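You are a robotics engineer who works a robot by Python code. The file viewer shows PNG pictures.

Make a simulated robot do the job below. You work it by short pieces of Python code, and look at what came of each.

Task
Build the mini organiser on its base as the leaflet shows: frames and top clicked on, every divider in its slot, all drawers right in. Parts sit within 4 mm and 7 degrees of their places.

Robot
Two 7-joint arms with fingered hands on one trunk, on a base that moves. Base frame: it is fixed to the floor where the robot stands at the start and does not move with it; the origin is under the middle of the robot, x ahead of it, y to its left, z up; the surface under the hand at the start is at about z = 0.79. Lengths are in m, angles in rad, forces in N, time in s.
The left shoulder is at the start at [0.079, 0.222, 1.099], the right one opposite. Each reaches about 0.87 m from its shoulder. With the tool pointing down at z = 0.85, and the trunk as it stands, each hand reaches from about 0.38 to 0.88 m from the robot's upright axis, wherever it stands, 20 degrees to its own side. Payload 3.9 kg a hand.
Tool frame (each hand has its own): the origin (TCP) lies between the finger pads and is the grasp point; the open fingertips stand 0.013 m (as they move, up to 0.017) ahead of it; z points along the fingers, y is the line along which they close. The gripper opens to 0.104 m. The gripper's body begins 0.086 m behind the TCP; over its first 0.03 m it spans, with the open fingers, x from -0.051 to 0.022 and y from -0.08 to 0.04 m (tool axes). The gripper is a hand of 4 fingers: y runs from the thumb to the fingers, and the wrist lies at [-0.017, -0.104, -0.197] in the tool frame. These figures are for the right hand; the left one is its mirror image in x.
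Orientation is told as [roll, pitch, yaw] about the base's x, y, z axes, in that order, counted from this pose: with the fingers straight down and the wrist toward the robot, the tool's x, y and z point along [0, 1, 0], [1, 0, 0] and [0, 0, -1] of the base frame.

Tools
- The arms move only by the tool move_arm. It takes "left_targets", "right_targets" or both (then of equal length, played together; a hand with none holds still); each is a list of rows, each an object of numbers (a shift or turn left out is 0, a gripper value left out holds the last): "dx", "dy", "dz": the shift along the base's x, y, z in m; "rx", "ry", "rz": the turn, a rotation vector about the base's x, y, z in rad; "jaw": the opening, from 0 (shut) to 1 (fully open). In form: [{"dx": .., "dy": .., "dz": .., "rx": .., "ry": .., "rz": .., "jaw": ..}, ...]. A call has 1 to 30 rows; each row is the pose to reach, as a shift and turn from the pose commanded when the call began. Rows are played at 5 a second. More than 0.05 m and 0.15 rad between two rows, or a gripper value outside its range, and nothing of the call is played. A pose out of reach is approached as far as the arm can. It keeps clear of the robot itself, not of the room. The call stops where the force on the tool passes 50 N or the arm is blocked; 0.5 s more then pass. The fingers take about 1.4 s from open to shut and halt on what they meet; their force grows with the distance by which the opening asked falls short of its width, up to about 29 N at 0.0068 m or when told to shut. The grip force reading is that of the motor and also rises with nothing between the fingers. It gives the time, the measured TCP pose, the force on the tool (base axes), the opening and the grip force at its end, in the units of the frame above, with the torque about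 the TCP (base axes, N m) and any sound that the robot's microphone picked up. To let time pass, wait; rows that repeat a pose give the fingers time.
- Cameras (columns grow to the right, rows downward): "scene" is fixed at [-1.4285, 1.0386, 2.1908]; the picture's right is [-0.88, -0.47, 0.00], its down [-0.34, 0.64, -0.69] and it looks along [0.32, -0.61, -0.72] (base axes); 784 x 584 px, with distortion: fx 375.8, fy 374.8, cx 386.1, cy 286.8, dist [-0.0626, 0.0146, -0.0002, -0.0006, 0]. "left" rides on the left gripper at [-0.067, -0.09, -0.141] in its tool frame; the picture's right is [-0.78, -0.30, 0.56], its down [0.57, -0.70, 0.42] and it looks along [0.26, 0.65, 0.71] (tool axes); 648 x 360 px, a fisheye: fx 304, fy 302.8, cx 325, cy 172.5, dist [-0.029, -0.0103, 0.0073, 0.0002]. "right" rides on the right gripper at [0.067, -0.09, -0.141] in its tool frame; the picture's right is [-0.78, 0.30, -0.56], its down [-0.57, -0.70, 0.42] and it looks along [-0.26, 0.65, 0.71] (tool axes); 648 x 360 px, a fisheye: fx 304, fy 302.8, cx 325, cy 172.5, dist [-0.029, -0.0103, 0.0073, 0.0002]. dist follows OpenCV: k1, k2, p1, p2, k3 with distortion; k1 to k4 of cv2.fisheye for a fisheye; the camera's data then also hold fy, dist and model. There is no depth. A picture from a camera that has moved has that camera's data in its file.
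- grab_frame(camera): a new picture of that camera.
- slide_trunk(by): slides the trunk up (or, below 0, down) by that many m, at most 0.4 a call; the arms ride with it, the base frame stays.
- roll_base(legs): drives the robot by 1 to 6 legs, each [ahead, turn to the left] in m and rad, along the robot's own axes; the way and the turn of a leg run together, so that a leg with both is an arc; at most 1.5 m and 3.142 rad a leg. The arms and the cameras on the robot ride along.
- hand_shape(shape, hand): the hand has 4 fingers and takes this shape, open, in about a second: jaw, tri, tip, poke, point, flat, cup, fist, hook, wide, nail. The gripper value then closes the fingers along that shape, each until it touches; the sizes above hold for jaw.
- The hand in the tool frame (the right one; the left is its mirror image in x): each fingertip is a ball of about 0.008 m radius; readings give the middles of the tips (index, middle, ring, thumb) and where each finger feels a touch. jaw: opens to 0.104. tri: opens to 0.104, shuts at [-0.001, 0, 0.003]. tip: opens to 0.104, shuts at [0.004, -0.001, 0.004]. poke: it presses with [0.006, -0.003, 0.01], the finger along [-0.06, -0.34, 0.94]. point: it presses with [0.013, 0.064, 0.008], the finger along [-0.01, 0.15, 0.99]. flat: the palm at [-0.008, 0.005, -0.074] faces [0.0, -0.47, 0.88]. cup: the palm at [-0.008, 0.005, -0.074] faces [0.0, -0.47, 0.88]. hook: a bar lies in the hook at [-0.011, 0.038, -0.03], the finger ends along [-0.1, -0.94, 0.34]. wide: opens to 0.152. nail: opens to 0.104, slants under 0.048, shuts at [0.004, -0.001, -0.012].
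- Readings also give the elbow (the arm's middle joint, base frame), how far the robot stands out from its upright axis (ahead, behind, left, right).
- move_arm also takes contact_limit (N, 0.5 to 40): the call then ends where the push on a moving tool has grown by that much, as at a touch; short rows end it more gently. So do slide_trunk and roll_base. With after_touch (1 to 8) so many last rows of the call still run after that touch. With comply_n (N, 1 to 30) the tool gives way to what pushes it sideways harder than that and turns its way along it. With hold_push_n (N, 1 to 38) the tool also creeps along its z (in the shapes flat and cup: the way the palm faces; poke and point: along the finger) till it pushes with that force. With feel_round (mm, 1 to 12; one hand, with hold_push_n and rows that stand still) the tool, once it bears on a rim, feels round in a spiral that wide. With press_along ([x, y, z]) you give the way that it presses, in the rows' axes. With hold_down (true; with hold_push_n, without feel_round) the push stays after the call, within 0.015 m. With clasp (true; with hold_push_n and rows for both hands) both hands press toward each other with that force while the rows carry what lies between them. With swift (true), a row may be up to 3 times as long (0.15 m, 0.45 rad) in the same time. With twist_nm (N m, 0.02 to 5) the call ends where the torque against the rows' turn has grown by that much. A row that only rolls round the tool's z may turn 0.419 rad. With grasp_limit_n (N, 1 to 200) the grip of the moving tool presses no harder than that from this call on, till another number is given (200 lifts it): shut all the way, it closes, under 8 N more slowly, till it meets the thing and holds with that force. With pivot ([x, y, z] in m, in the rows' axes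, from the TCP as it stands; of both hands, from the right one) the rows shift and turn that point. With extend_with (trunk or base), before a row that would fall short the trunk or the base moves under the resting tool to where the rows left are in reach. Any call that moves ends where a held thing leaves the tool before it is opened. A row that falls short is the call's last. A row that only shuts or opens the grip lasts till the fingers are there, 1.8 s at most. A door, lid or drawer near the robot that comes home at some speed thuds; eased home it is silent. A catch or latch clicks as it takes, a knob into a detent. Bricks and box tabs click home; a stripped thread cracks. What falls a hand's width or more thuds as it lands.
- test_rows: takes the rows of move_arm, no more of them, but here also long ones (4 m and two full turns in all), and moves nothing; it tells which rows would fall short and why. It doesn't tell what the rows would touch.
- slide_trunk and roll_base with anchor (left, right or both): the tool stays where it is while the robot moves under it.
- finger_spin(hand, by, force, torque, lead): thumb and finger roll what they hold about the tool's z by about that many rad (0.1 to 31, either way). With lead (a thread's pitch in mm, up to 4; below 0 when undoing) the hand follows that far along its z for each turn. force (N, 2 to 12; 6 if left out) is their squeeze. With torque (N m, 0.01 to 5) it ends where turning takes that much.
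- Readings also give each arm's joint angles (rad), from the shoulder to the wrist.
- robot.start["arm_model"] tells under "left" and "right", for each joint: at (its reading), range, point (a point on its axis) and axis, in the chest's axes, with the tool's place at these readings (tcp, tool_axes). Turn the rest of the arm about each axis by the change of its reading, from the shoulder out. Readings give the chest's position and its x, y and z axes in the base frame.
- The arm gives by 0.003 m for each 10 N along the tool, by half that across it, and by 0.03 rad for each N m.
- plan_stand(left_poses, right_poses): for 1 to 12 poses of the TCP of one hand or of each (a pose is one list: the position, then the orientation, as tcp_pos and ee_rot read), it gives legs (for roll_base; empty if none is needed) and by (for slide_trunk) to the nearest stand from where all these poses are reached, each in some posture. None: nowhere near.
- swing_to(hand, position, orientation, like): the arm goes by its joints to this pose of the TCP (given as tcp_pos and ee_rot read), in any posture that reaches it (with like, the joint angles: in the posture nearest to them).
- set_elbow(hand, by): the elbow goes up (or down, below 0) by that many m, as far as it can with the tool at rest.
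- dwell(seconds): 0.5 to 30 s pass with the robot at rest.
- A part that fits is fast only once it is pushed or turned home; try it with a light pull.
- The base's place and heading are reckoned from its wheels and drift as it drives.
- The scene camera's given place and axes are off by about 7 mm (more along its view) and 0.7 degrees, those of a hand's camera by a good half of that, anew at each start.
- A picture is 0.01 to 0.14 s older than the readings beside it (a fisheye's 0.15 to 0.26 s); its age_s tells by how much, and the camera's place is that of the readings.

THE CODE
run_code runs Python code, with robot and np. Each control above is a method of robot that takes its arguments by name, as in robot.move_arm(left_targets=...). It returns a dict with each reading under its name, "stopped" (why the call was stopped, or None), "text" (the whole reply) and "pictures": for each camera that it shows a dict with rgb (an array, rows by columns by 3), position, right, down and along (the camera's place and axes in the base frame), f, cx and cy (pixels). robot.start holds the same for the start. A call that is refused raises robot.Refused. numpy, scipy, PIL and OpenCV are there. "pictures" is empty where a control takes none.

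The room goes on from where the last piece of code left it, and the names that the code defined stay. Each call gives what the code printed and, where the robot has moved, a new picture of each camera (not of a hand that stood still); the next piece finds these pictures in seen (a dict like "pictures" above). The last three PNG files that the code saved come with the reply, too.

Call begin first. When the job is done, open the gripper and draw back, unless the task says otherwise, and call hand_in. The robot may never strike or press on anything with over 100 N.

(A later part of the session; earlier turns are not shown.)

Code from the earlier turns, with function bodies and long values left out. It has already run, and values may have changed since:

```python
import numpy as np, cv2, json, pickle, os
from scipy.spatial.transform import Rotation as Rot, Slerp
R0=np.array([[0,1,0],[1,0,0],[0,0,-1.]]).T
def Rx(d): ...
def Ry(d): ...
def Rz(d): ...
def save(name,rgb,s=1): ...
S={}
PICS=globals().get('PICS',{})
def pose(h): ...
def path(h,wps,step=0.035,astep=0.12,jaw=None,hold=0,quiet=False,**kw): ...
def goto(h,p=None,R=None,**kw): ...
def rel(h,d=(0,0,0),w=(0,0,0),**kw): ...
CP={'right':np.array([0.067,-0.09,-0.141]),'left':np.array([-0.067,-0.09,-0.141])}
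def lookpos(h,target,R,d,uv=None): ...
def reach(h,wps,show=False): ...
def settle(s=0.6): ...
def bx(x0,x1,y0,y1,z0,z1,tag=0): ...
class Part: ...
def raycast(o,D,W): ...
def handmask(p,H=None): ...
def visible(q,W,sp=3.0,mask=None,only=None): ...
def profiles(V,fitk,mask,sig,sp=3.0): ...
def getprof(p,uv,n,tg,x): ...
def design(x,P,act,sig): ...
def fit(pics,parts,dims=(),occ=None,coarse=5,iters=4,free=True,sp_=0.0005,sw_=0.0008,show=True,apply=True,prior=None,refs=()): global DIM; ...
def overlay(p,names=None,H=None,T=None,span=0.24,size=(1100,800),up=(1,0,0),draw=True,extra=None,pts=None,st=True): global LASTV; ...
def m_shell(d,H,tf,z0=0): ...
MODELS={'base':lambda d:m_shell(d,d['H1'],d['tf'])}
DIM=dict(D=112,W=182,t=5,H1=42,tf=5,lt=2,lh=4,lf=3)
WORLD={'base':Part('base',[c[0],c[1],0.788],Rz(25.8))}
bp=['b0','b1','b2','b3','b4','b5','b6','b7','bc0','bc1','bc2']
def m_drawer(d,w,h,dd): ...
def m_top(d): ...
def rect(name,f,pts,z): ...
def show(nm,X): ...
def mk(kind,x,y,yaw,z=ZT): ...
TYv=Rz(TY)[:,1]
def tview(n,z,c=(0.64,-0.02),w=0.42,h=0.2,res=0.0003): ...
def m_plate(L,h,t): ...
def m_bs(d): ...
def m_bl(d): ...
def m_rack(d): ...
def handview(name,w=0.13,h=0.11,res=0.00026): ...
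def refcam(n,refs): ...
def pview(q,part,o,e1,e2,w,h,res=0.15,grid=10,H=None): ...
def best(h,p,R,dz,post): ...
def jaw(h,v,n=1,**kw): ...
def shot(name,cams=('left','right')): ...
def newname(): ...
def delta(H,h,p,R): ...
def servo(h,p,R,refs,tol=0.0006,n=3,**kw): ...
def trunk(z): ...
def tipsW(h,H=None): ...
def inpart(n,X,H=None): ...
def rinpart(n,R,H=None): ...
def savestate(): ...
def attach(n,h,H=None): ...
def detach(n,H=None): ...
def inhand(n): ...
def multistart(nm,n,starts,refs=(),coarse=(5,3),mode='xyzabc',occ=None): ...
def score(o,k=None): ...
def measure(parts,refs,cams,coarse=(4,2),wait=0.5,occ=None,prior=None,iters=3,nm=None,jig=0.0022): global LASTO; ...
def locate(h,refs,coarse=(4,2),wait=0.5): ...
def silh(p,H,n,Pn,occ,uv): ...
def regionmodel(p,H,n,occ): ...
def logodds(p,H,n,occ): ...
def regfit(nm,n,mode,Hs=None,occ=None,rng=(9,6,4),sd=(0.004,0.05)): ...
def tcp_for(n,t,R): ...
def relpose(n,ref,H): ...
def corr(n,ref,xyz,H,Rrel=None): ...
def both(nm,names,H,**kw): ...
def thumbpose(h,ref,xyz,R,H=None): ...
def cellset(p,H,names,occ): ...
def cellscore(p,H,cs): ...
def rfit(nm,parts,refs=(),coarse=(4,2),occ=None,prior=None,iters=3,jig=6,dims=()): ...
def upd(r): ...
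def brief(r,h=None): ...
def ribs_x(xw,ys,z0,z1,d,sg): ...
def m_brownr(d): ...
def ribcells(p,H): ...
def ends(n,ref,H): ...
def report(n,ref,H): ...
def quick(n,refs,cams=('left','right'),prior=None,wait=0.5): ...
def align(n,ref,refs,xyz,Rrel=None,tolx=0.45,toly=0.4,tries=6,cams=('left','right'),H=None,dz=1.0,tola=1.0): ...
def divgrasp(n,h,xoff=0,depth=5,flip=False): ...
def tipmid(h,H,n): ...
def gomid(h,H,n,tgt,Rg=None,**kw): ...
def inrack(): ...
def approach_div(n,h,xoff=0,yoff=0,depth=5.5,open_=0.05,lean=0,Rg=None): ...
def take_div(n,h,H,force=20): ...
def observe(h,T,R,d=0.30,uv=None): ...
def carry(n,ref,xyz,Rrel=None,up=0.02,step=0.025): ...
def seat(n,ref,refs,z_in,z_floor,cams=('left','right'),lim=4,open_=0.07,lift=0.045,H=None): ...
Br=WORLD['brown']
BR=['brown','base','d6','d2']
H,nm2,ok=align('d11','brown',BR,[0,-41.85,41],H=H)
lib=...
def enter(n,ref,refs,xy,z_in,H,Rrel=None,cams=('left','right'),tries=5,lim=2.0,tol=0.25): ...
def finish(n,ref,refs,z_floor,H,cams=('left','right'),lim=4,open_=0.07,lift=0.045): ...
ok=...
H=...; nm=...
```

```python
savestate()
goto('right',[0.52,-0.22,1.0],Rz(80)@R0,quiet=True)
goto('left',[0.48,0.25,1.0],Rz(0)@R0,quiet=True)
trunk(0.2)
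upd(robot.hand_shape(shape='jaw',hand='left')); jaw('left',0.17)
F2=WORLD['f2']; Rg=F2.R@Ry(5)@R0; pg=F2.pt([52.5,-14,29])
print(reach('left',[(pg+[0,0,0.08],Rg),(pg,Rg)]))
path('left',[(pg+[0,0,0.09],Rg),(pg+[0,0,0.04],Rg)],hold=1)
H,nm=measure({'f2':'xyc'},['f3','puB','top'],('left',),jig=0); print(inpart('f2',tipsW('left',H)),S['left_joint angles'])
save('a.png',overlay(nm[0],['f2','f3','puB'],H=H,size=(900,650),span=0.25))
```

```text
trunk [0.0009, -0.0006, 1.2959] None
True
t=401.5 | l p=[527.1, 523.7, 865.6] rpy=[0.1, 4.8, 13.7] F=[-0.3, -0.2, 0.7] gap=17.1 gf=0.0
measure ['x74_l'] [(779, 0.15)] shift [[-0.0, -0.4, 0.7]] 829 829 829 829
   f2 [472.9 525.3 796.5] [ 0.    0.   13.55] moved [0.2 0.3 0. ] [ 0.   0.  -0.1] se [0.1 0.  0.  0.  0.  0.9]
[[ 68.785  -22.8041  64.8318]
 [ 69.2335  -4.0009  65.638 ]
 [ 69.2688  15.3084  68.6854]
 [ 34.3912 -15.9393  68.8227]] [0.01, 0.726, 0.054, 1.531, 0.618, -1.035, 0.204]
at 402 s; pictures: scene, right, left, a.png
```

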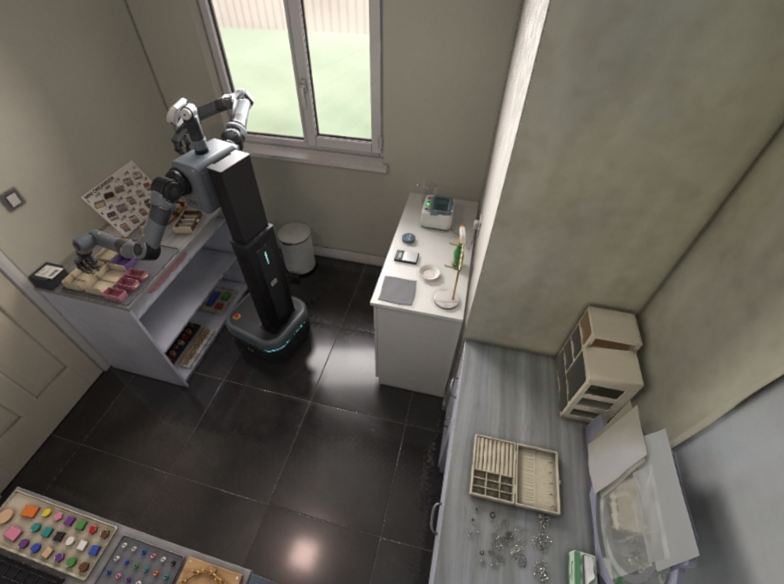

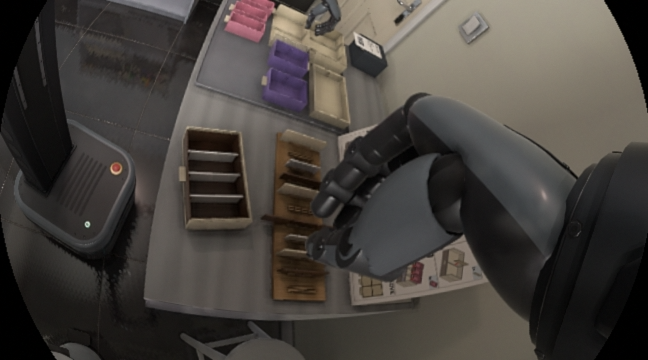

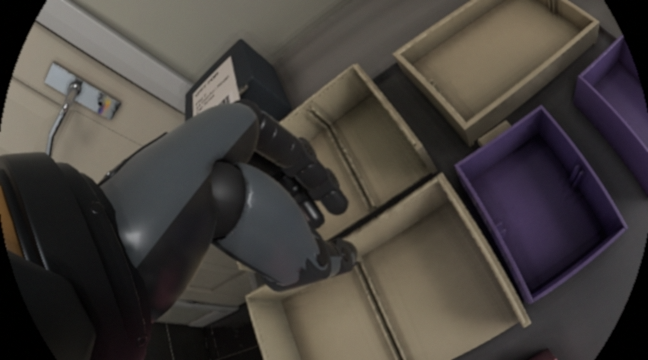

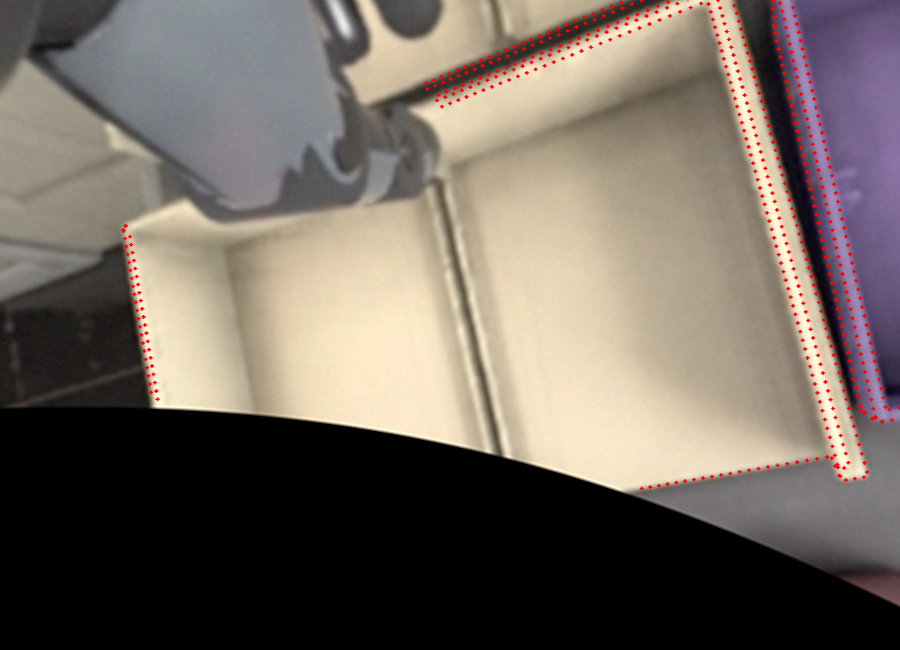

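```python
r=gomid('left',H,'f2',[52.5,-14.5,27],step=0.007,contact_limit=3)
r=jaw('left',0.0,3,grasp_limit_n=200); brief(r,'left'); print(S['left_fingertips'])
FR=['f3','top','puA']
H,nm=measure({'f2':'xyzabc'},FR,('left',),jig=0); attach('f2','left',H); print(inhand('f2'))
r=rel('left',[0,0,0.012],step=0.004,hold=1); print(settle(1.5)['left_mean force'])
nm=shot(newname(),('left',))
multistart(nm,'f2',[((a,0,0),(0,0,0.003)) for a in(0,-3,-6)],refs=FR)
H,nm=measure({'f2':'xyzabc'},FR,('left',),nm=nm,jig=2); print(inhand('f2'))
print(WORLD['f2'].pt([[55,90,0],[55,-90,0],[-55,90,0],[-55,-90,0]],H)[:,2])
save('a.png',overlay(nm[0],['f2','f3','puB'],H=H,size=(900,650),span=0.25,T=WORLD['f2'].pt([10,-20,20],H)))
```

```text
t=404.3 | l p=[524.8, 523.9, 826.4] rpy=[-0.1, 4.8, 13.8] F=[-0.7, 0.2, 1.0] gap=17.1 gf=0.1
t=405.9 | l p=[525.3, 524.1, 826.2] rpy=[-0.2, 4.8, 13.6] F=[0.37, 0.2, 0.03] gap=0.1 gf=29.1 | touch [[-6, 2, 4], [11, 1, 4], [30, 2, 1], [1, -5, 2]]
[[-0.0078, 0.0063, 0.0032], [0.0114, 0.0077, 0.0033], [0.0304, 0.0062, -0.0003], [0.0006, -0.0084, 0.0025]]
measure ['x75_l'] [(715, 0.19)] shift [[1.2, -0.7, 0.1]] 592 585 586 585
   f2 [473.6 524.9 795.6] [ 0.57  0.35 14.87] moved [ 0.8 -0.4 -0.9] [0.5 0.5 1.3] se [0.2 0.1 0.2 1.9 3.6 0.8]
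t=[ 14.3 -48.8  34.6] R=[-179.4    4.3   88.8]
t=407.6 | l p=[526.7, 523.3, 836.8] rpy=[-0.2, 4.6, 13.8] F=[0.3, -0.3, -1.6] gap=0.0 gf=29.7 | touch [[-7, 1, 4], [12, 1, 4], [30, 0, 2], [0, -4, 2]]
[0.34, 0.3, -1.39]
multistart [(420, (-3, 0, 0)), (420, (0, 0, 0)), (345, (-6, 0, 0))]
measure ['x76_l'] [(729, 0.18)] shift [[0.7, -0.7, 0.2]] 620 620 601 601 614 606
   f2 [471.8 522.5 806.4] [ 1.23  0.24 16.06] moved [0. 0. 0.] [0. 0. 0.] se [0.1 0.1 0.1 3.  1.5 0.6]
t=[ 13.1 -51.7  34.9] R=[-178.8    4.4   87.6]
[0.8081 0.8042 0.8085 0.8046]
at 409 s; pictures: scene, left, a.png
```

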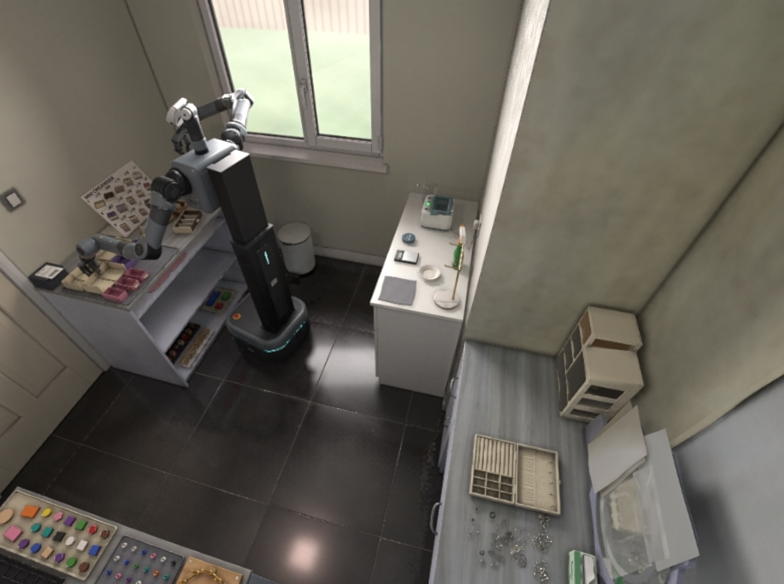

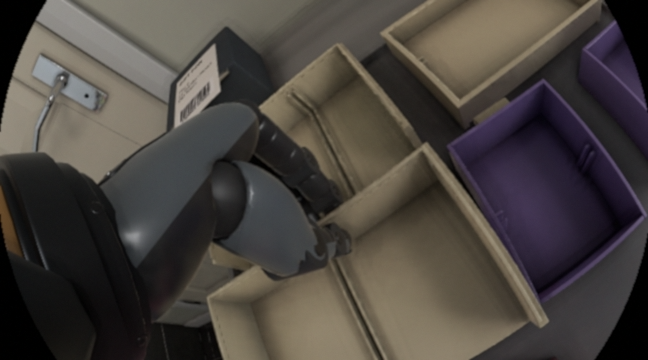

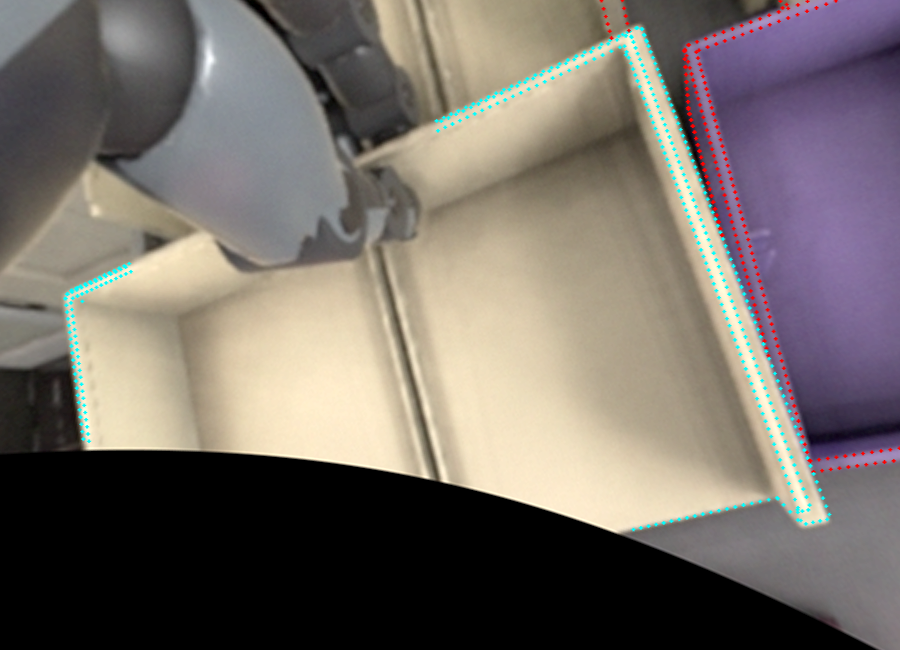

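```python
r=path('left',[(pose('left')[0]+TYv*0.003+[0,0,0.003],None),(pose('left')[0]+TYv*0.003+[0,0,0.075],None)],step=0.012,hold=1)
H,nm=measure({'f2':'xyzabc'},FR,('left',),jig=2); print(inhand('f2'))
settle(4); H,nm=quick('f2',FR,('left',)); print()
Bs=WORLD['base']
carry('f2','base',[0,0,85],step=0.02); print(S['left_joint angles'])
RO=Rz(70)@Ry(-15)@Rx(12)@R0
po=lookpos('right',Bs.pt([-10,-60,70]),RO,0.27,(200,170)); print(po,inpart('base',po),inpart('base',po+RO@CP['right']))
observe('right',Bs.pt([-10,-60,70]),RO,0.27,(200,170))
H,nm=measure({'f2':'xyzabc'},['base','brown'],('left','right'),jig=2); print(inhand('f2'),relpose('f2','base',H))
save('a.png',overlay(nm[1],['f2','base'],H=H,size=(1200,900),span=0.22,T=Bs.pt([-10,-40,70]),up=(0,0,1)))
```

```text
t=410.9 | l p=[525.0, 526.3, 913.1] rpy=[-0.3, 5.0, 13.6] F=[-0.3, 0.4, -1.0] gap=0.0 gf=28.8 | touch [[-8, 2, 4], [11, 1, 4], [28, -1, 1], [0, -4, 2]]
measure ['x77_l'] [(696, 0.16)] shift [[0.6, -0.1, -0.3]] 601 643 631 631 607 643
   f2 [470.1 524.4 882.7] [ 1.98  0.68 17.51] moved [-1.  -0.3 -0.1] [ 0.1  0.7 -1.5] se [0.1 0.1 0.1 2.9 1.4 0.6]
t=[ 12.1 -52.   34.8] R=[-178.     4.4   86.2]
x78_l [0.16] t=[ 12.2 -52.   34.9] R=[-178.2    4.3   86.4]
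t=422.7 | l p=[526.2, -25.6, 910.7] rpy=[-1.9, 4.1, 22.1] F=[0.38, 0.0, -1.32] gap=0.0 gf=29.4 | touch [[-7, 2, 4], [11, 1, 4], [30, 0, 1], [1, -5, 2]]
[0.529, 0.215, -0.997, 1.651, -0.012, -1.653, 1.496]
[ 0.5656 -0.1833  0.9266] [  22.2165 -175.6767  133.5572] [ -93.4033 -237.7469  255.3373]
measure ['x79_l', 'x79_r'] [(213, 0.23), (474, 0.19)] shift [[0.3, -0.1, -0.6], [-0.8, 0.9, -0.8]] 483 519 518 519 459 519
   f2 [472.  -35.4 878. ] [-1.56 -0.9  25.06] moved [0.1 0.3 0.4] [-0.9 -1.6  0.9] se [0.1 0.1 0.1 1.9 1.3 0.8]
t=[ 12.3 -51.7  35.3] R=[-179.8    5.1   87.2] (array([ 1.5897, -1.942 , 85.0458]), array([-1.5491, -0.91  , -0.4872]))
at 425 s; pictures: scene, right, left, a.png
```

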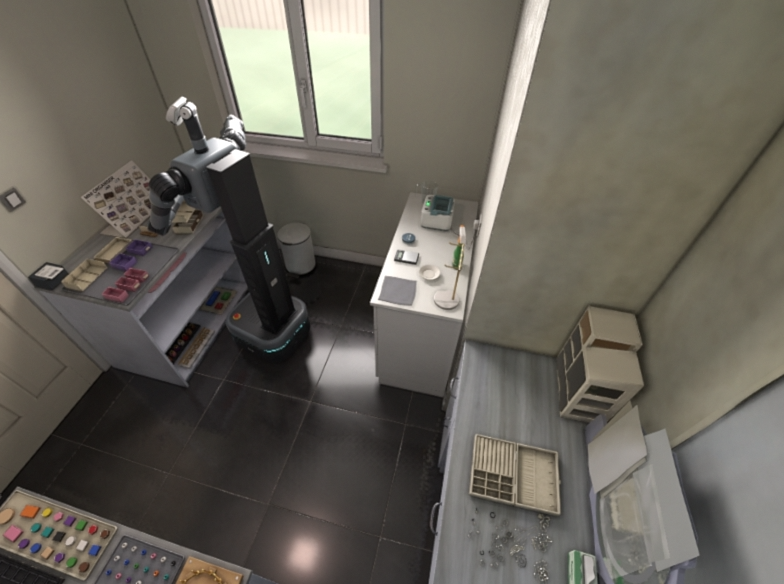

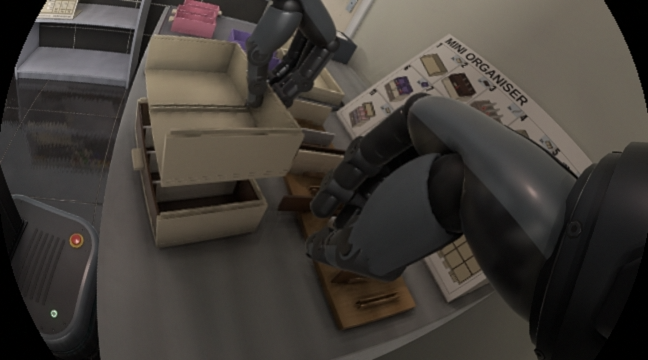

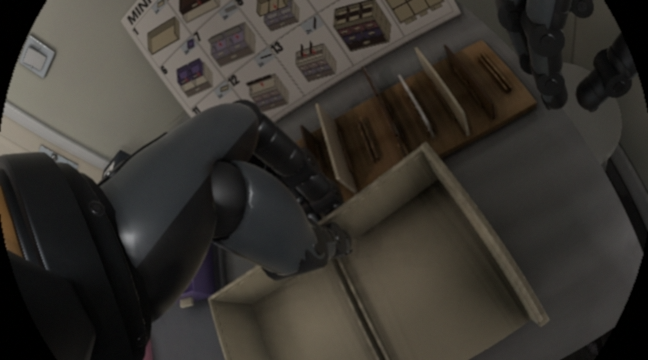

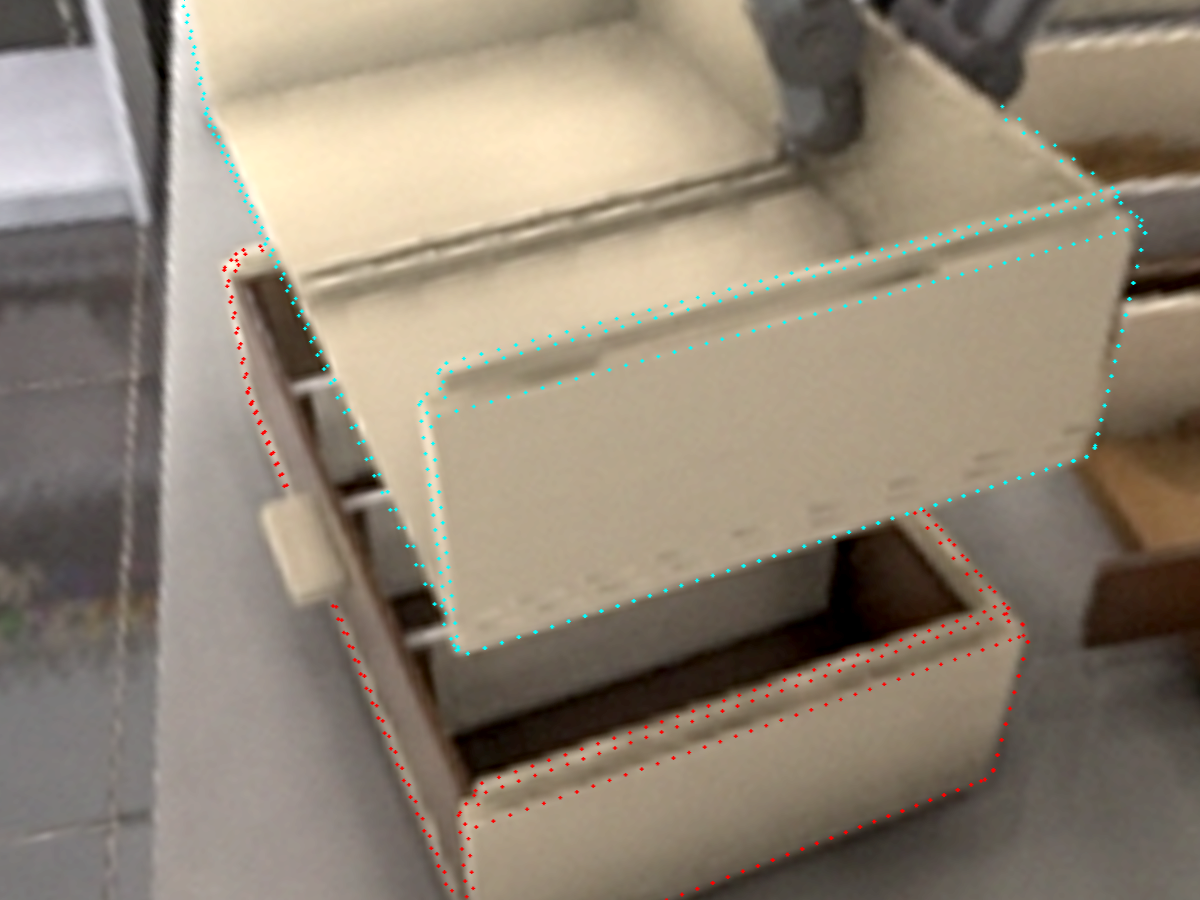

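```python
def m_frame(d,ys):
    D,W,t=d['D']/2,d['W']/2,d['t']; lt,lh,lf=d['lt'],d['lh'],d['lf']; H,sk,ft,st=d['H2'],d['sk'],d['tf2'],d['st']
    B=[bx(-D,D-t,-W+t,W-t,sk,ft),bx(D-t,D,-W+t,W-t,sk,H),bx(-D,D,W-t,W,sk,H),bx(-D,D,-W+t,-W,sk,H),
      bx(D-st,D,-W+st,W-st,0,sk),bx(-D,D,W-st,W,0,sk),bx(-D,D,-W+st,-W,0,sk),
      bx(D-t,D-t+lt,-W+t,W-t,H,H+lh),bx(-D+lf,D-t+lt,W-t,W-t+lt,H,H+lh),bx(-D+lf,D-t+lt,-W+t,-W+t-lt,H,H+lh)]
    for y in ys:
        for s in(1,-1):
            a,b=y+s*(d['fc']-d['frt']/2),y+s*(d['fc']+d['frt']/2)
            B+=[bx(-D+d['fx0'],D-t,a,b,ft,ft+d['frh']),bx(D-t-d['frp'],D-t,a,b,ft+d['frh'],d['frz'])]
    return B
MODELS['f2']=lambda d:m_frame(d,[]); MODELS['f3']=lambda d:m_frame(d,[])
MODELS['f2r']=lambda d:m_frame(d,[0]); MODELS['f3r']=lambda d:m_frame(d,[-d['fs'],d['fs']])
DIM.update(H2=46,sk=4,tf2=6.5,st=2.5,fc=2.9,frt=2,fx0=1,frh=4,frp=5,frz=42,fs=29.7)
WORLD['f3'].t[2]=0.7943
WORLD['f2']=Part('f2',[0.0122,-0.052,0.0349],Rot.from_euler('xyz',[-178.2,4.3,86.4],degrees=True).as_matrix(),'left'); WORLD['f2'].t=WORLD['f2'].t-WORLD['f2'].R[:,2]*0.0022
v1=nm
RO2=Rz(25)@Ry(-32)@Rx(10)@R0; T2=Bs.pt([-55,-65,85])
po=lookpos('right',T2,RO2,0.25,(190,170)); print(po,inpart('base',po),inpart('base',po+RO2@CP['right']),reach('right',[(po,RO2)]))
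```

```text
[ 0.4424 -0.2352  0.9185] [-111.2936 -169.419   125.4446] [-266.2553 -126.0664  203.9206] True
at 425 s; pictures: scene
```

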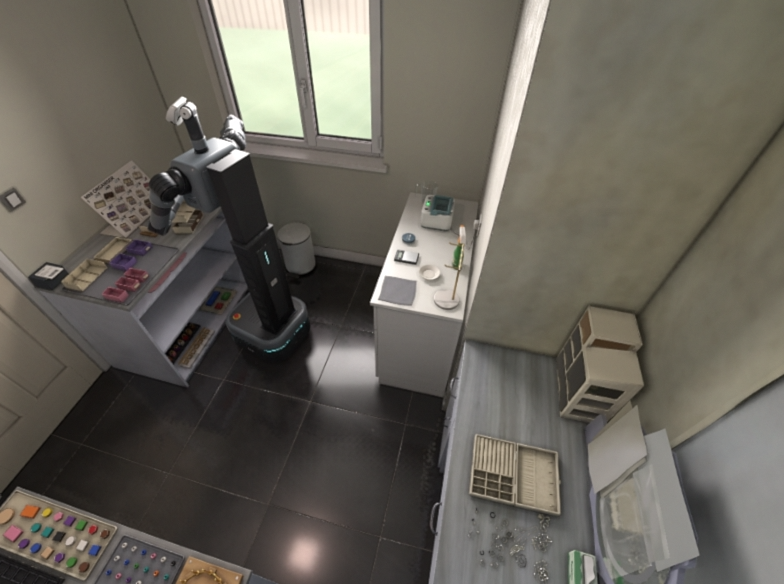

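```python
goto('right',po,RO2,hold=1); settle(0.6); v2=shot(newname()); print(S['right_joint angles'])
H,nm=measure({'f2':'xyzabc'},['base','brown'],('left','right'),jig=4,nm=v2+v1)
o=fit(v2+v1,{'f2':'xyzabc'},dims=['H2','sk','tf2','st'],refs=['base','brown'],coarse=2,iters=6,sp_=0.001,sw_=0.0013); print(inhand('f2'))
save('a.png',overlay(v2[1],['f2','base'],H=o['H'][1],size=(1300,900),span=0.2,T=Bs.pt([-45,-30,75]),up=(0,0,1)))
save('b.png',overlay(v2[1],['f2','base'],H=o['H'][1],size=(900,700),span=0.06,T=Bs.pt([-55,-80,88]),up=(0,0,1),draw=False))
```

```text
t=427.6 | r p=[443.7, -235.1, 917.6] rpy=[10.0, -31.9, 25.3] F=[-0.1, -0.4, 0.5] gap=6.8 gf=0.1
[-0.464, 1.072, -0.365, 2.162, 0.717, -0.003, 0.136]
measure ['x80_l', 'x80_r', 'x79_l', 'x79_r'] [(320, 0.22), (450, 0.18), (320, 0.25), (459, 0.23)] shift [[-0.1, 2.4, -0.6], [121.3, 53.3, 11.5]] 1239 1274 1274 1274 1151 1274 1171 1259
   f2 [472.2 -32.3 875.5] [-1.12 -1.24 24.9 ] moved [0.2 1.1 0.7] [-1.3 -1.2  1. ] se [0.  0.1 0.1 1.4 0.7 0.5]
f2 f2@left t=[472.3 -35.  877.2] rpy=[-1.15 -1.25 24.93] d [-0.  -0.1 -0.7  1.1 -0.5  0.5] se [0.  0.1 0.1 1.4 0.7 0.5]
{'H2': '45.32+-0.13', 'sk': '3.88+-0.17', 'tf2': '6.68+-0.16', 'st': '2.78+-4.97'}
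pics [(320, 0.22), (449, 0.17), (320, 0.24), (459, 0.21)] hand shift [1.1, 1.5, 2.0, 0.5]
t=[ 12.5 -50.8  37.1] R=[-179.5    5.5   87.3]
at 428 s; pictures: scene, right, a.png, b.png
```

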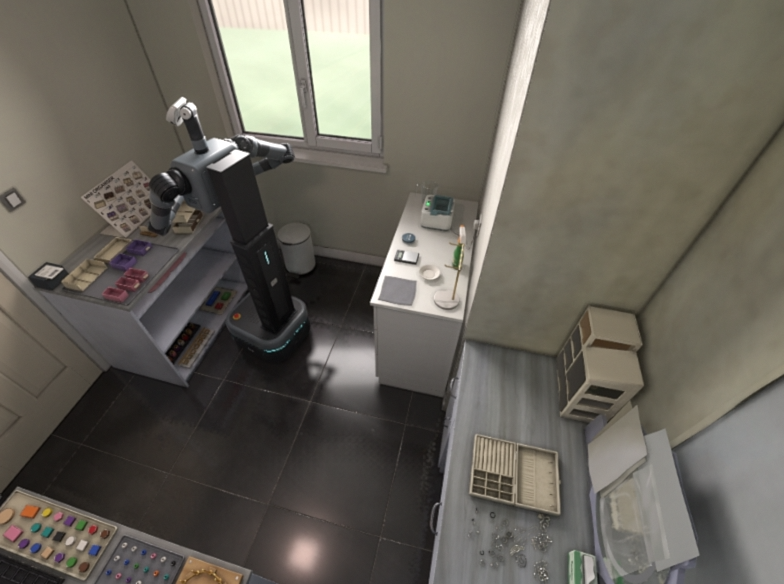

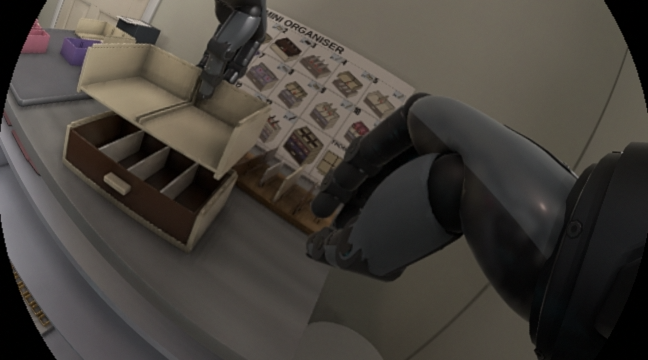

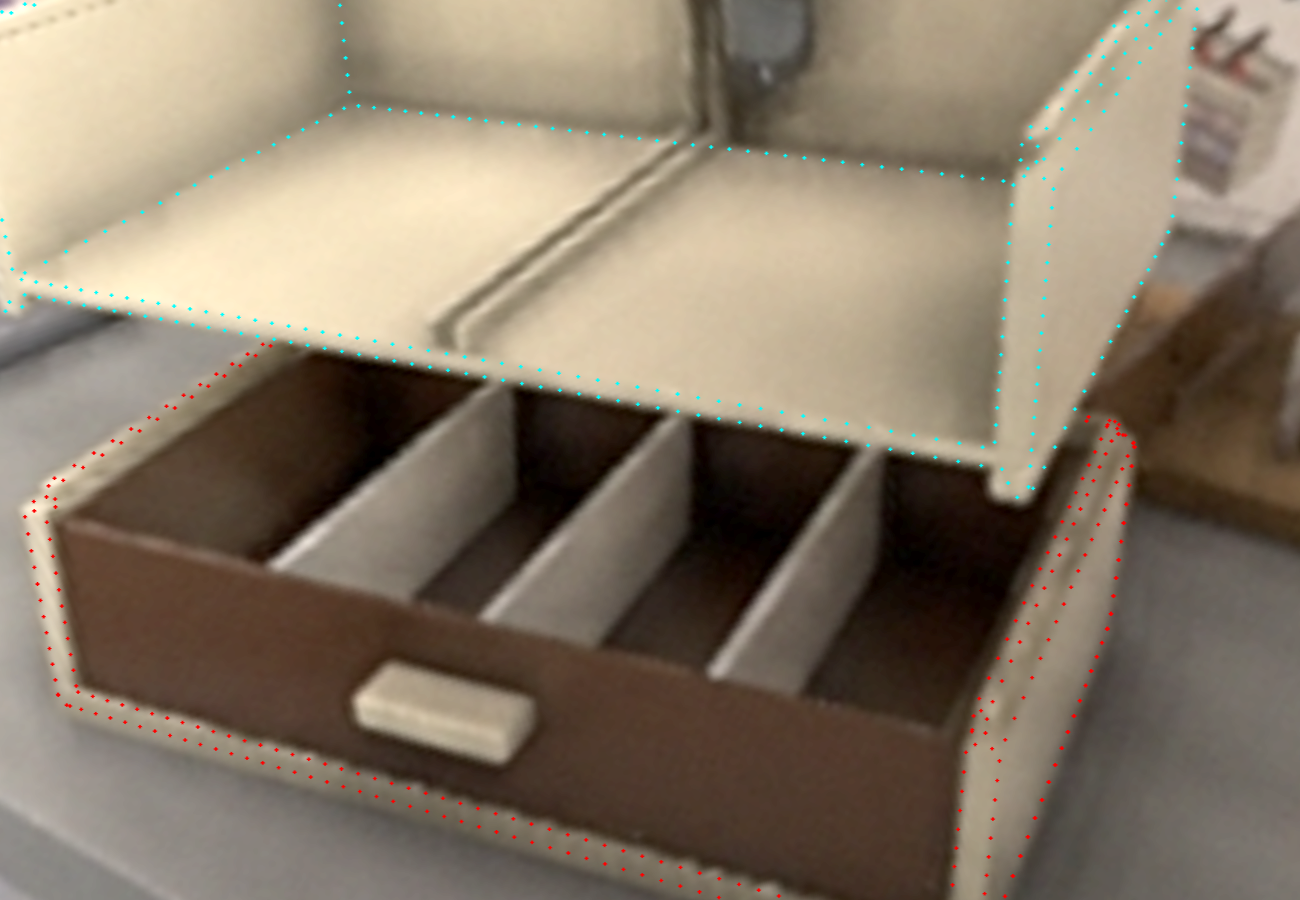

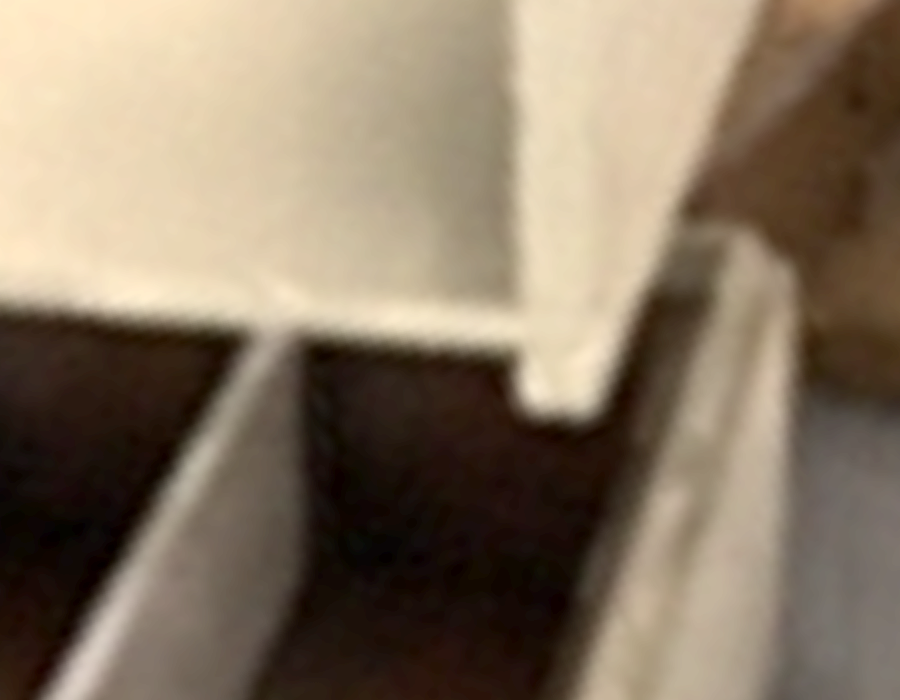

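```python
def m_frame(d,ys):
    D,W,t=d['D']/2,d['W']/2,d['t']; lt,lh,lf=d['lt'],d['lh'],d['lf']; H,sk,ft,st=d['H2'],d['sk'],d['tf2'],d['st']
    B=[bx(-D,D-1,-W+1,W-1,sk,ft),bx(D-t,D,-W,W,sk+1,H),bx(-D,D,W-t,W,sk+1,H),bx(-D,D,-W+t,-W,sk+1,H),
      bx(D-st,D,-W,W,0,sk+2),bx(-D,D,W-st,W,0,sk+2),bx(-D,D,-W+st,-W,0,sk+2),bx(-D,-D+2.5,W-t,W-1,0,sk+1),bx(-D,-D+2.5,-W+t,-W+1,0,sk+1),
      bx(D-t,D-t+lt,-W+t-lt,W-t+lt,H-1,H+lh),bx(-D+lf,D-t+lt,W-t,W-t+lt,H-1,H+lh),bx(-D+lf,D-t+lt,-W+t,-W+t-lt,H-1,H+lh)]
    for y in ys:
        for s in(1,-1):
            a,b=y+s*(d['fc']-d['frt']/2),y+s*(d['fc']+d['frt']/2)
            B+=[bx(-D+d['fx0'],D-t,a,b,ft-1,ft+d['frh']),bx(D-t-d['frp'],D-t,a,b,ft,d['frz'])]
    return B
DIM.update(st=2.5,sk=4.3,tf2=7,H2=46)
H,nm=measure({'f2':'xyzabc'},['base','brown'],('left','right'),jig=2,nm=v2+v1)
o=fit(v2+v1,{'f2':'xyzabc'},dims=['H2','sk','tf2'],refs=['base','brown'],coarse=0,iters=6,sp_=0.001,sw_=0.0013); print(inhand('f2'))
o2=fit(v2+v1,{'f2':'xyzabc'},dims=['H2','sk','tf2','D','W','t','lh','lt','H1','tf'],refs=['base','brown'],coarse=0,iters=6,sp_=0.001,sw_=0.0013,apply=False)
save('a.png',np.hstack([overlay(v2[1],['f2','base'],H=o['H'][1],size=(800,700),span=0.13,T=Bs.pt([-25,-75,85]),up=(0,0,1)),overlay(v1[1],['f2','base'],H=o['H'][3],size=(800,700),span=0.15,T=Bs.pt([0,-85,85]),up=(0,0,1))]))
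```

```text
measure ['x80_l', 'x80_r', 'x79_l', 'x79_r'] [(209, 0.2), (413, 0.17), (209, 0.22), (434, 0.21)] shift [[-0.3, 1.9, 0.7], [121.3, 53.6, 11.3]] 1115 1115 1115 1115 996 1039
   f2 [471.9 -32.5 876.4] [-0.73 -1.02 24.99] moved [0.2 0.1 1. ] [ 0.2  0.3 -0.1] se [0.  0.1 0.1 1.6 1.  0.6]
f2 f2@left t=[472.3 -34.8 876.3] rpy=[-0.82 -1.11 25.01] d [-0.   0.  -0.2 -1.  -0.2  0.1] se [0.  0.1 0.2 1.6 1.  0.6]
{'H2': '45.78+-0.12', 'sk': '4.32+-0.15', 'tf2': '7.20+-0.26'}
pics [(210, 0.2), (414, 0.17), (210, 0.22), (433, 0.21)] hand shift [1.1, 1.4, 2.0, 0.8]
t=[ 12.8 -50.7  37.9] R=[-179.1    5.3   87.2]
f2 f2@left t=[471.8 -35.2 877. ] rpy=[-1.17 -1.1  24.89] d [-0.3 -0.7 -0.6 -0.  -5.9  2.6] se [0.1 0.1 0.3 1.5 1.  0.6]
{'H2': '46.13+-0.17', 'sk': '4.26+-0.16', 'tf2': '7.18+-0.26', 'D': '110.00+-0.16', 'W': '179.54+-0.24', 't': '4.77+-0.05', 'lh': '3.46+-0.11', 'lt': '2.03+-0.06', 'H1': '43.56+-0.17', 'tf': '5.37+-0.16'}
pics [(202, 0.17), (410, 0.17), (202, 0.2), (438, 0.18)] hand shift [1.0, 1.3, 1.3, 1.3]
at 428 s; pictures: a.png
```

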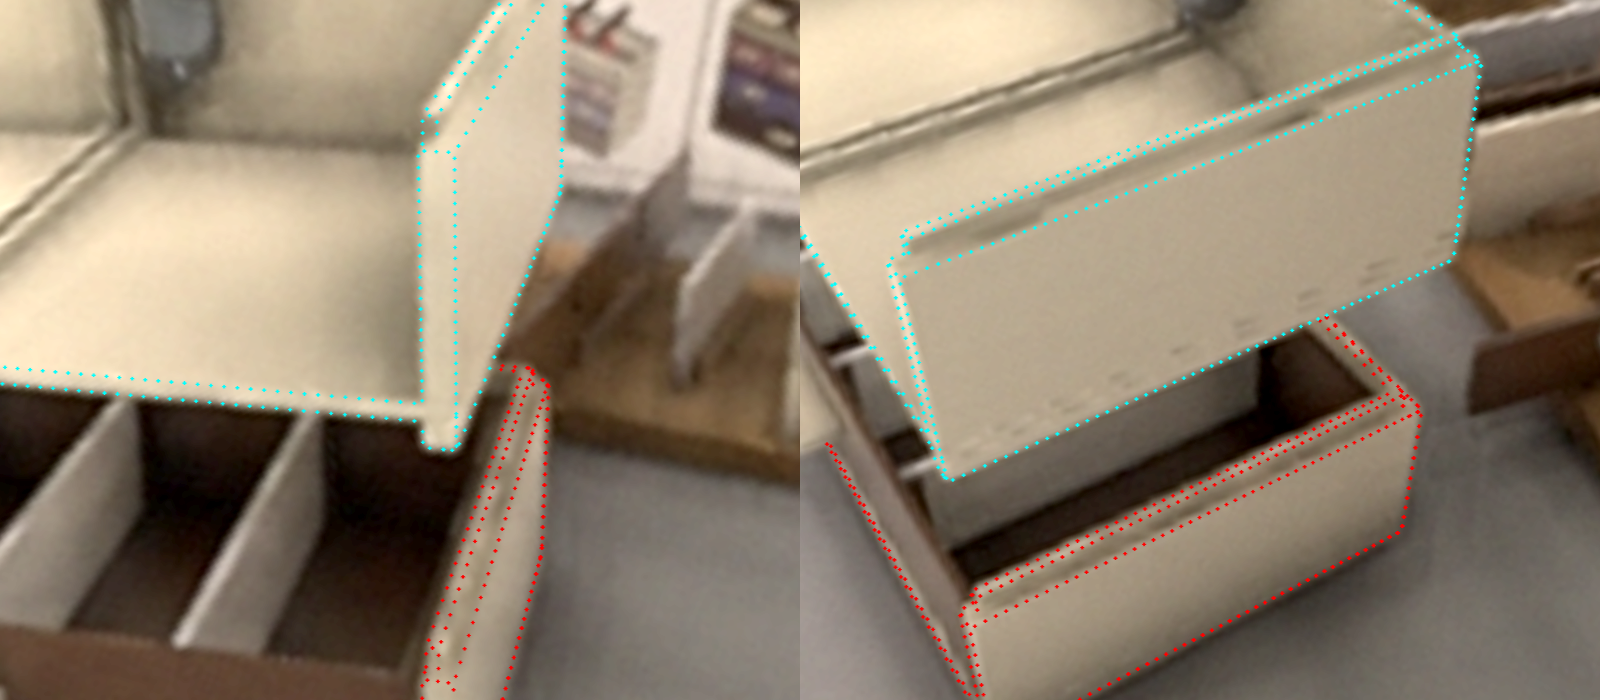

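```python
keep=dict(WORLD); WORLD.clear(); WORLD['base']=keep['base'].copy(); WORLD['base'].t[2]=0.792; DIM.update(H1=44,tf=5)
o=fit(bp[:-1],{'base':'xyzc'},dims=['H1','tf','lh','D','W','t','lf'],coarse=0,iters=4,apply=False)
WORLD.clear(); WORLD.update(keep); WORLD['base'].t[2]=0.7922; DIM.update(H1=43.8,tf=4.8,H2=46,sk=4.3,tf2=7.2,lh=3.9,D=109.8,W=179.8)
Bs=WORLD['base']; RF=['base','brown','d9','d5','d8','d1']
H=PICS[v2[0]]['H']
d,w=corr('f2','base',[0,0,52.5],H); rel('left',d,w,step=0.006,hold=1,quiet=True)
RO3=Rz(48)@Ry(-22)@Rx(12)@R0; T3=Bs.pt([-30,-50,55])
po=lookpos('right',T3,RO3,0.27,(195,170)); print(inpart('base',po),inpart('base',po+RO3@CP['right']))
observe('right',T3,RO3,0.27,(195,170)); print(S['right_joint angles'])
H,nm=measure({'f2':'xyzabc','base':'xyc'},RF[1:],('left','right'),jig=0,coarse=(3,)); print(inhand('f2'),relpose('f2','base',H))
save('a.png',overlay(nm[1],['f2','base'],H=H,size=(1400,1000),span=0.23,T=Bs.pt([-25,-20,50]),up=(0,0,1)))
```

```text
base base t=[469.6 -35.  792.1] rpy=[-0.01  0.01 25.53] d [-0.2 -0.6  0.1  0.   0.  -0.3] se [0.2 0.2 0.4 0.  0.  0.4]
{'H1': '44.67+-0.19', 'tf': '5.23+-0.14', 'lh': '3.77+-0.12', 'D': '109.53+-0.13', 'W': '179.46+-0.21', 't': '4.85+-0.03', 'lf': '3.30+-0.78'}
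pics [(178, 0.13), (178, 0.15), (178, 0.14), (279, 0.13), (193, 0.14), (183, 0.11), (276, 0.12), (285, 0.14), (260, 0.12), (276, 0.13)] hand shift [0.7, 1.0, 1.4, 1.4, 0.9, 0.4, 1.1, 1.3, 0.6, 0.5]
[ -46.7551 -174.8087  112.0884] [-190.0507 -194.366   217.6107]
[0.745, 1.41, -1.576, 1.815, 0.457, 0.372, 0.799]
measure ['x81_l', 'x81_r'] [(289, 0.16), (404, 0.17)] shift [[0.4, 0.8, -0.0], [0.7, 0.6, -0.6]] 644 647 647 651
   f2 [470.5 -35.2 842.6] [-0.16  0.24 25.32] moved [-0.2 -0.4 -0.5] [ 0.  -0.3  0.2] se [0.1 0.1 0.1 1.8 1.2 0.8]
   base [469.2 -35.9 792.2] [-0.01  0.01 25.85] moved [-0.6 -1.5  0. ] [ 0.  -0.   0.3] se [0.2 0.2 0.  0.  0.  1.7]
t=[ 12.6 -51.1  37.4] R=[-179.5    5.3   87.4] (array([ 1.4354,  0.0104, 50.3761]), array([-0.1496,  0.2312, -0.5288]))
at 432 s; pictures: scene, right, left, a.png
```

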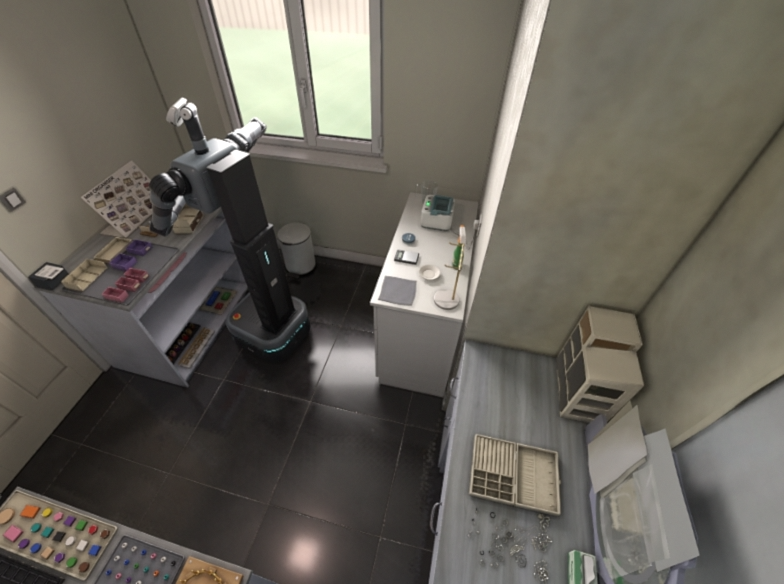

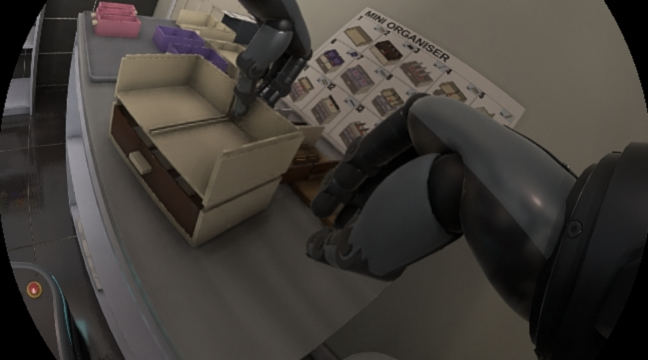

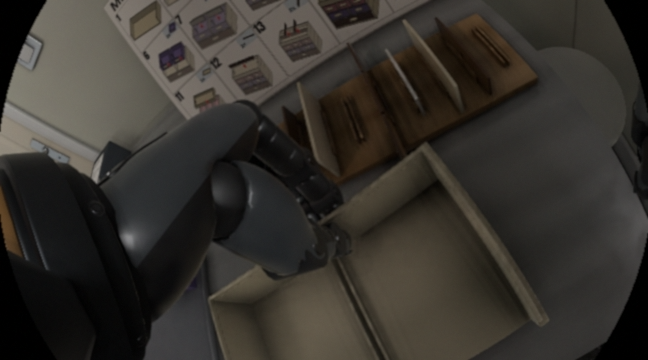

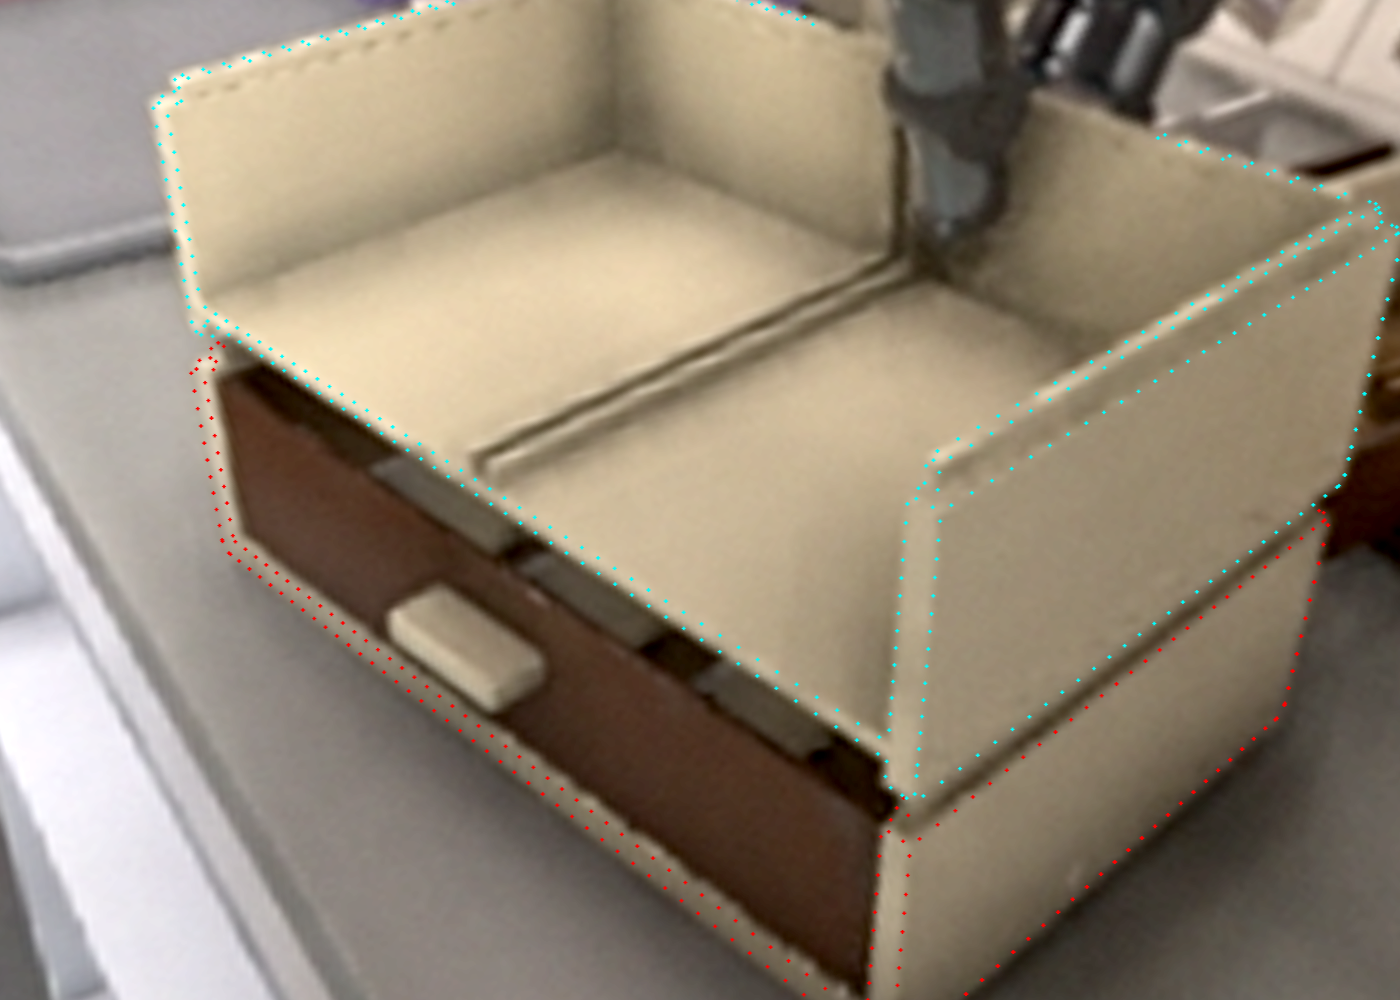

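```python
src=open('lib7.py').read()
a=src.index('def fit('); b=src.index('def overlay(')
fs=src[a:b].replace("""                if h==p['cam'] or (sid,h) not in H0: H0[(sid,h)]=H[h]
                ks[h]=(sid,h)""","""                k_=(p.get('sid',{}).get(h,sid),h)
                if h==p['cam'] or k_ not in H0: H0[k_]=H[h]
                ks[h]=k_""")
assert fs!=src[a:b]; open('lib18.py','w').write(fs); exec(fs)
def fviews(zc):
    Bs=WORLD['base']
    return dict(side=(Bs.pt([0,-70,zc]),Rz(78)@Ry(-12)@Rx(14)@R0,0.25,(195,170)),diag=(Bs.pt([-30,-50,zc]),Rz(48)@Ry(-22)@Rx(12)@R0,0.27,(195,170)),front=(Bs.pt([-55,-45,zc]),Rz(22)@Ry(-26)@Rx(8)@R0,0.27,(190,170)))
def multi(which,zc,first=None):
    out=list(first or []); key=newname()
    for k in which:
        T,R,d,uv=fviews(zc)[k]; po=lookpos('right',T,R,d,uv); q=inpart('base',po); assert q[1]<-135 and q[2]>60,q
        observe('right',T,R,d,uv); settle(0.6); out+=shot(newname(),('right',) if out else ('left','right'))
    for n in out: PICS[n]['sid']={'left':key}
    return out
for k,v in fviews(55).items():
    po=lookpos('right',*v); print(k,inpart('base',po),inpart('base',po+v[1]@CP['right']))
nm3=multi(['front','side'],55,nm)
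H,_=measure({'f2':'xyzabc','base':'xyc'},RF[1:],('left',),jig=0,coarse=(3,),nm=nm3); print(inhand('f2'),relpose('f2','base',H))
o=LASTO
save('a.png',np.hstack([overlay(nm3[2],['f2','base'],H=o['H'][2],size=(700,600),span=0.07,T=Bs.pt([-55,-85,47]),up=(0,0,1)),overlay(nm3[3],['f2','base'],H=o['H'][3],size=(900,600),span=0.14,T=Bs.pt([0,-90,47]),up=(0,0,1))]))
```

```text
side [  59.5966 -165.4313  104.1549] [ -38.6397 -240.6934  233.5238]
diag [ -47.4012 -174.7203  112.0883] [-190.796  -193.5354  217.6107]
front [-130.2163 -147.3084  115.631 ] [-272.3687  -90.6138  208.526 ]
measure ['x81_l', 'x81_r', 'x83_r', 'x84_r'] [(290, 0.16), (415, 0.18), (278, 0.14), (430, 0.21)] shift [[-0.1, 0.6, 0.4]] 1165 1187 1192 1192
   f2 [470.  -35.6 843.4] [-0.27  0.18 25.31] moved [-0.1 -0.1 -0.2] [-0.2 -0.2  0. ] se [0.  0.1 0.1 1.4 1.  0.7]
   base [469.5 -35.9 792.2] [-0.01  0.01 25.5 ] moved [ 0.3 -0.   0. ] [-0.  -0.  -0.3] se [0.1 0.1 0.  0.  0.  1.1]
t=[ 12.4 -51.2  37.2] R=[-179.7    5.5   87.4] (array([ 0.5417,  0.0987, 51.2019]), array([-0.2571,  0.172 , -0.1892]))
at 438 s; pictures: scene, right, a.png
```

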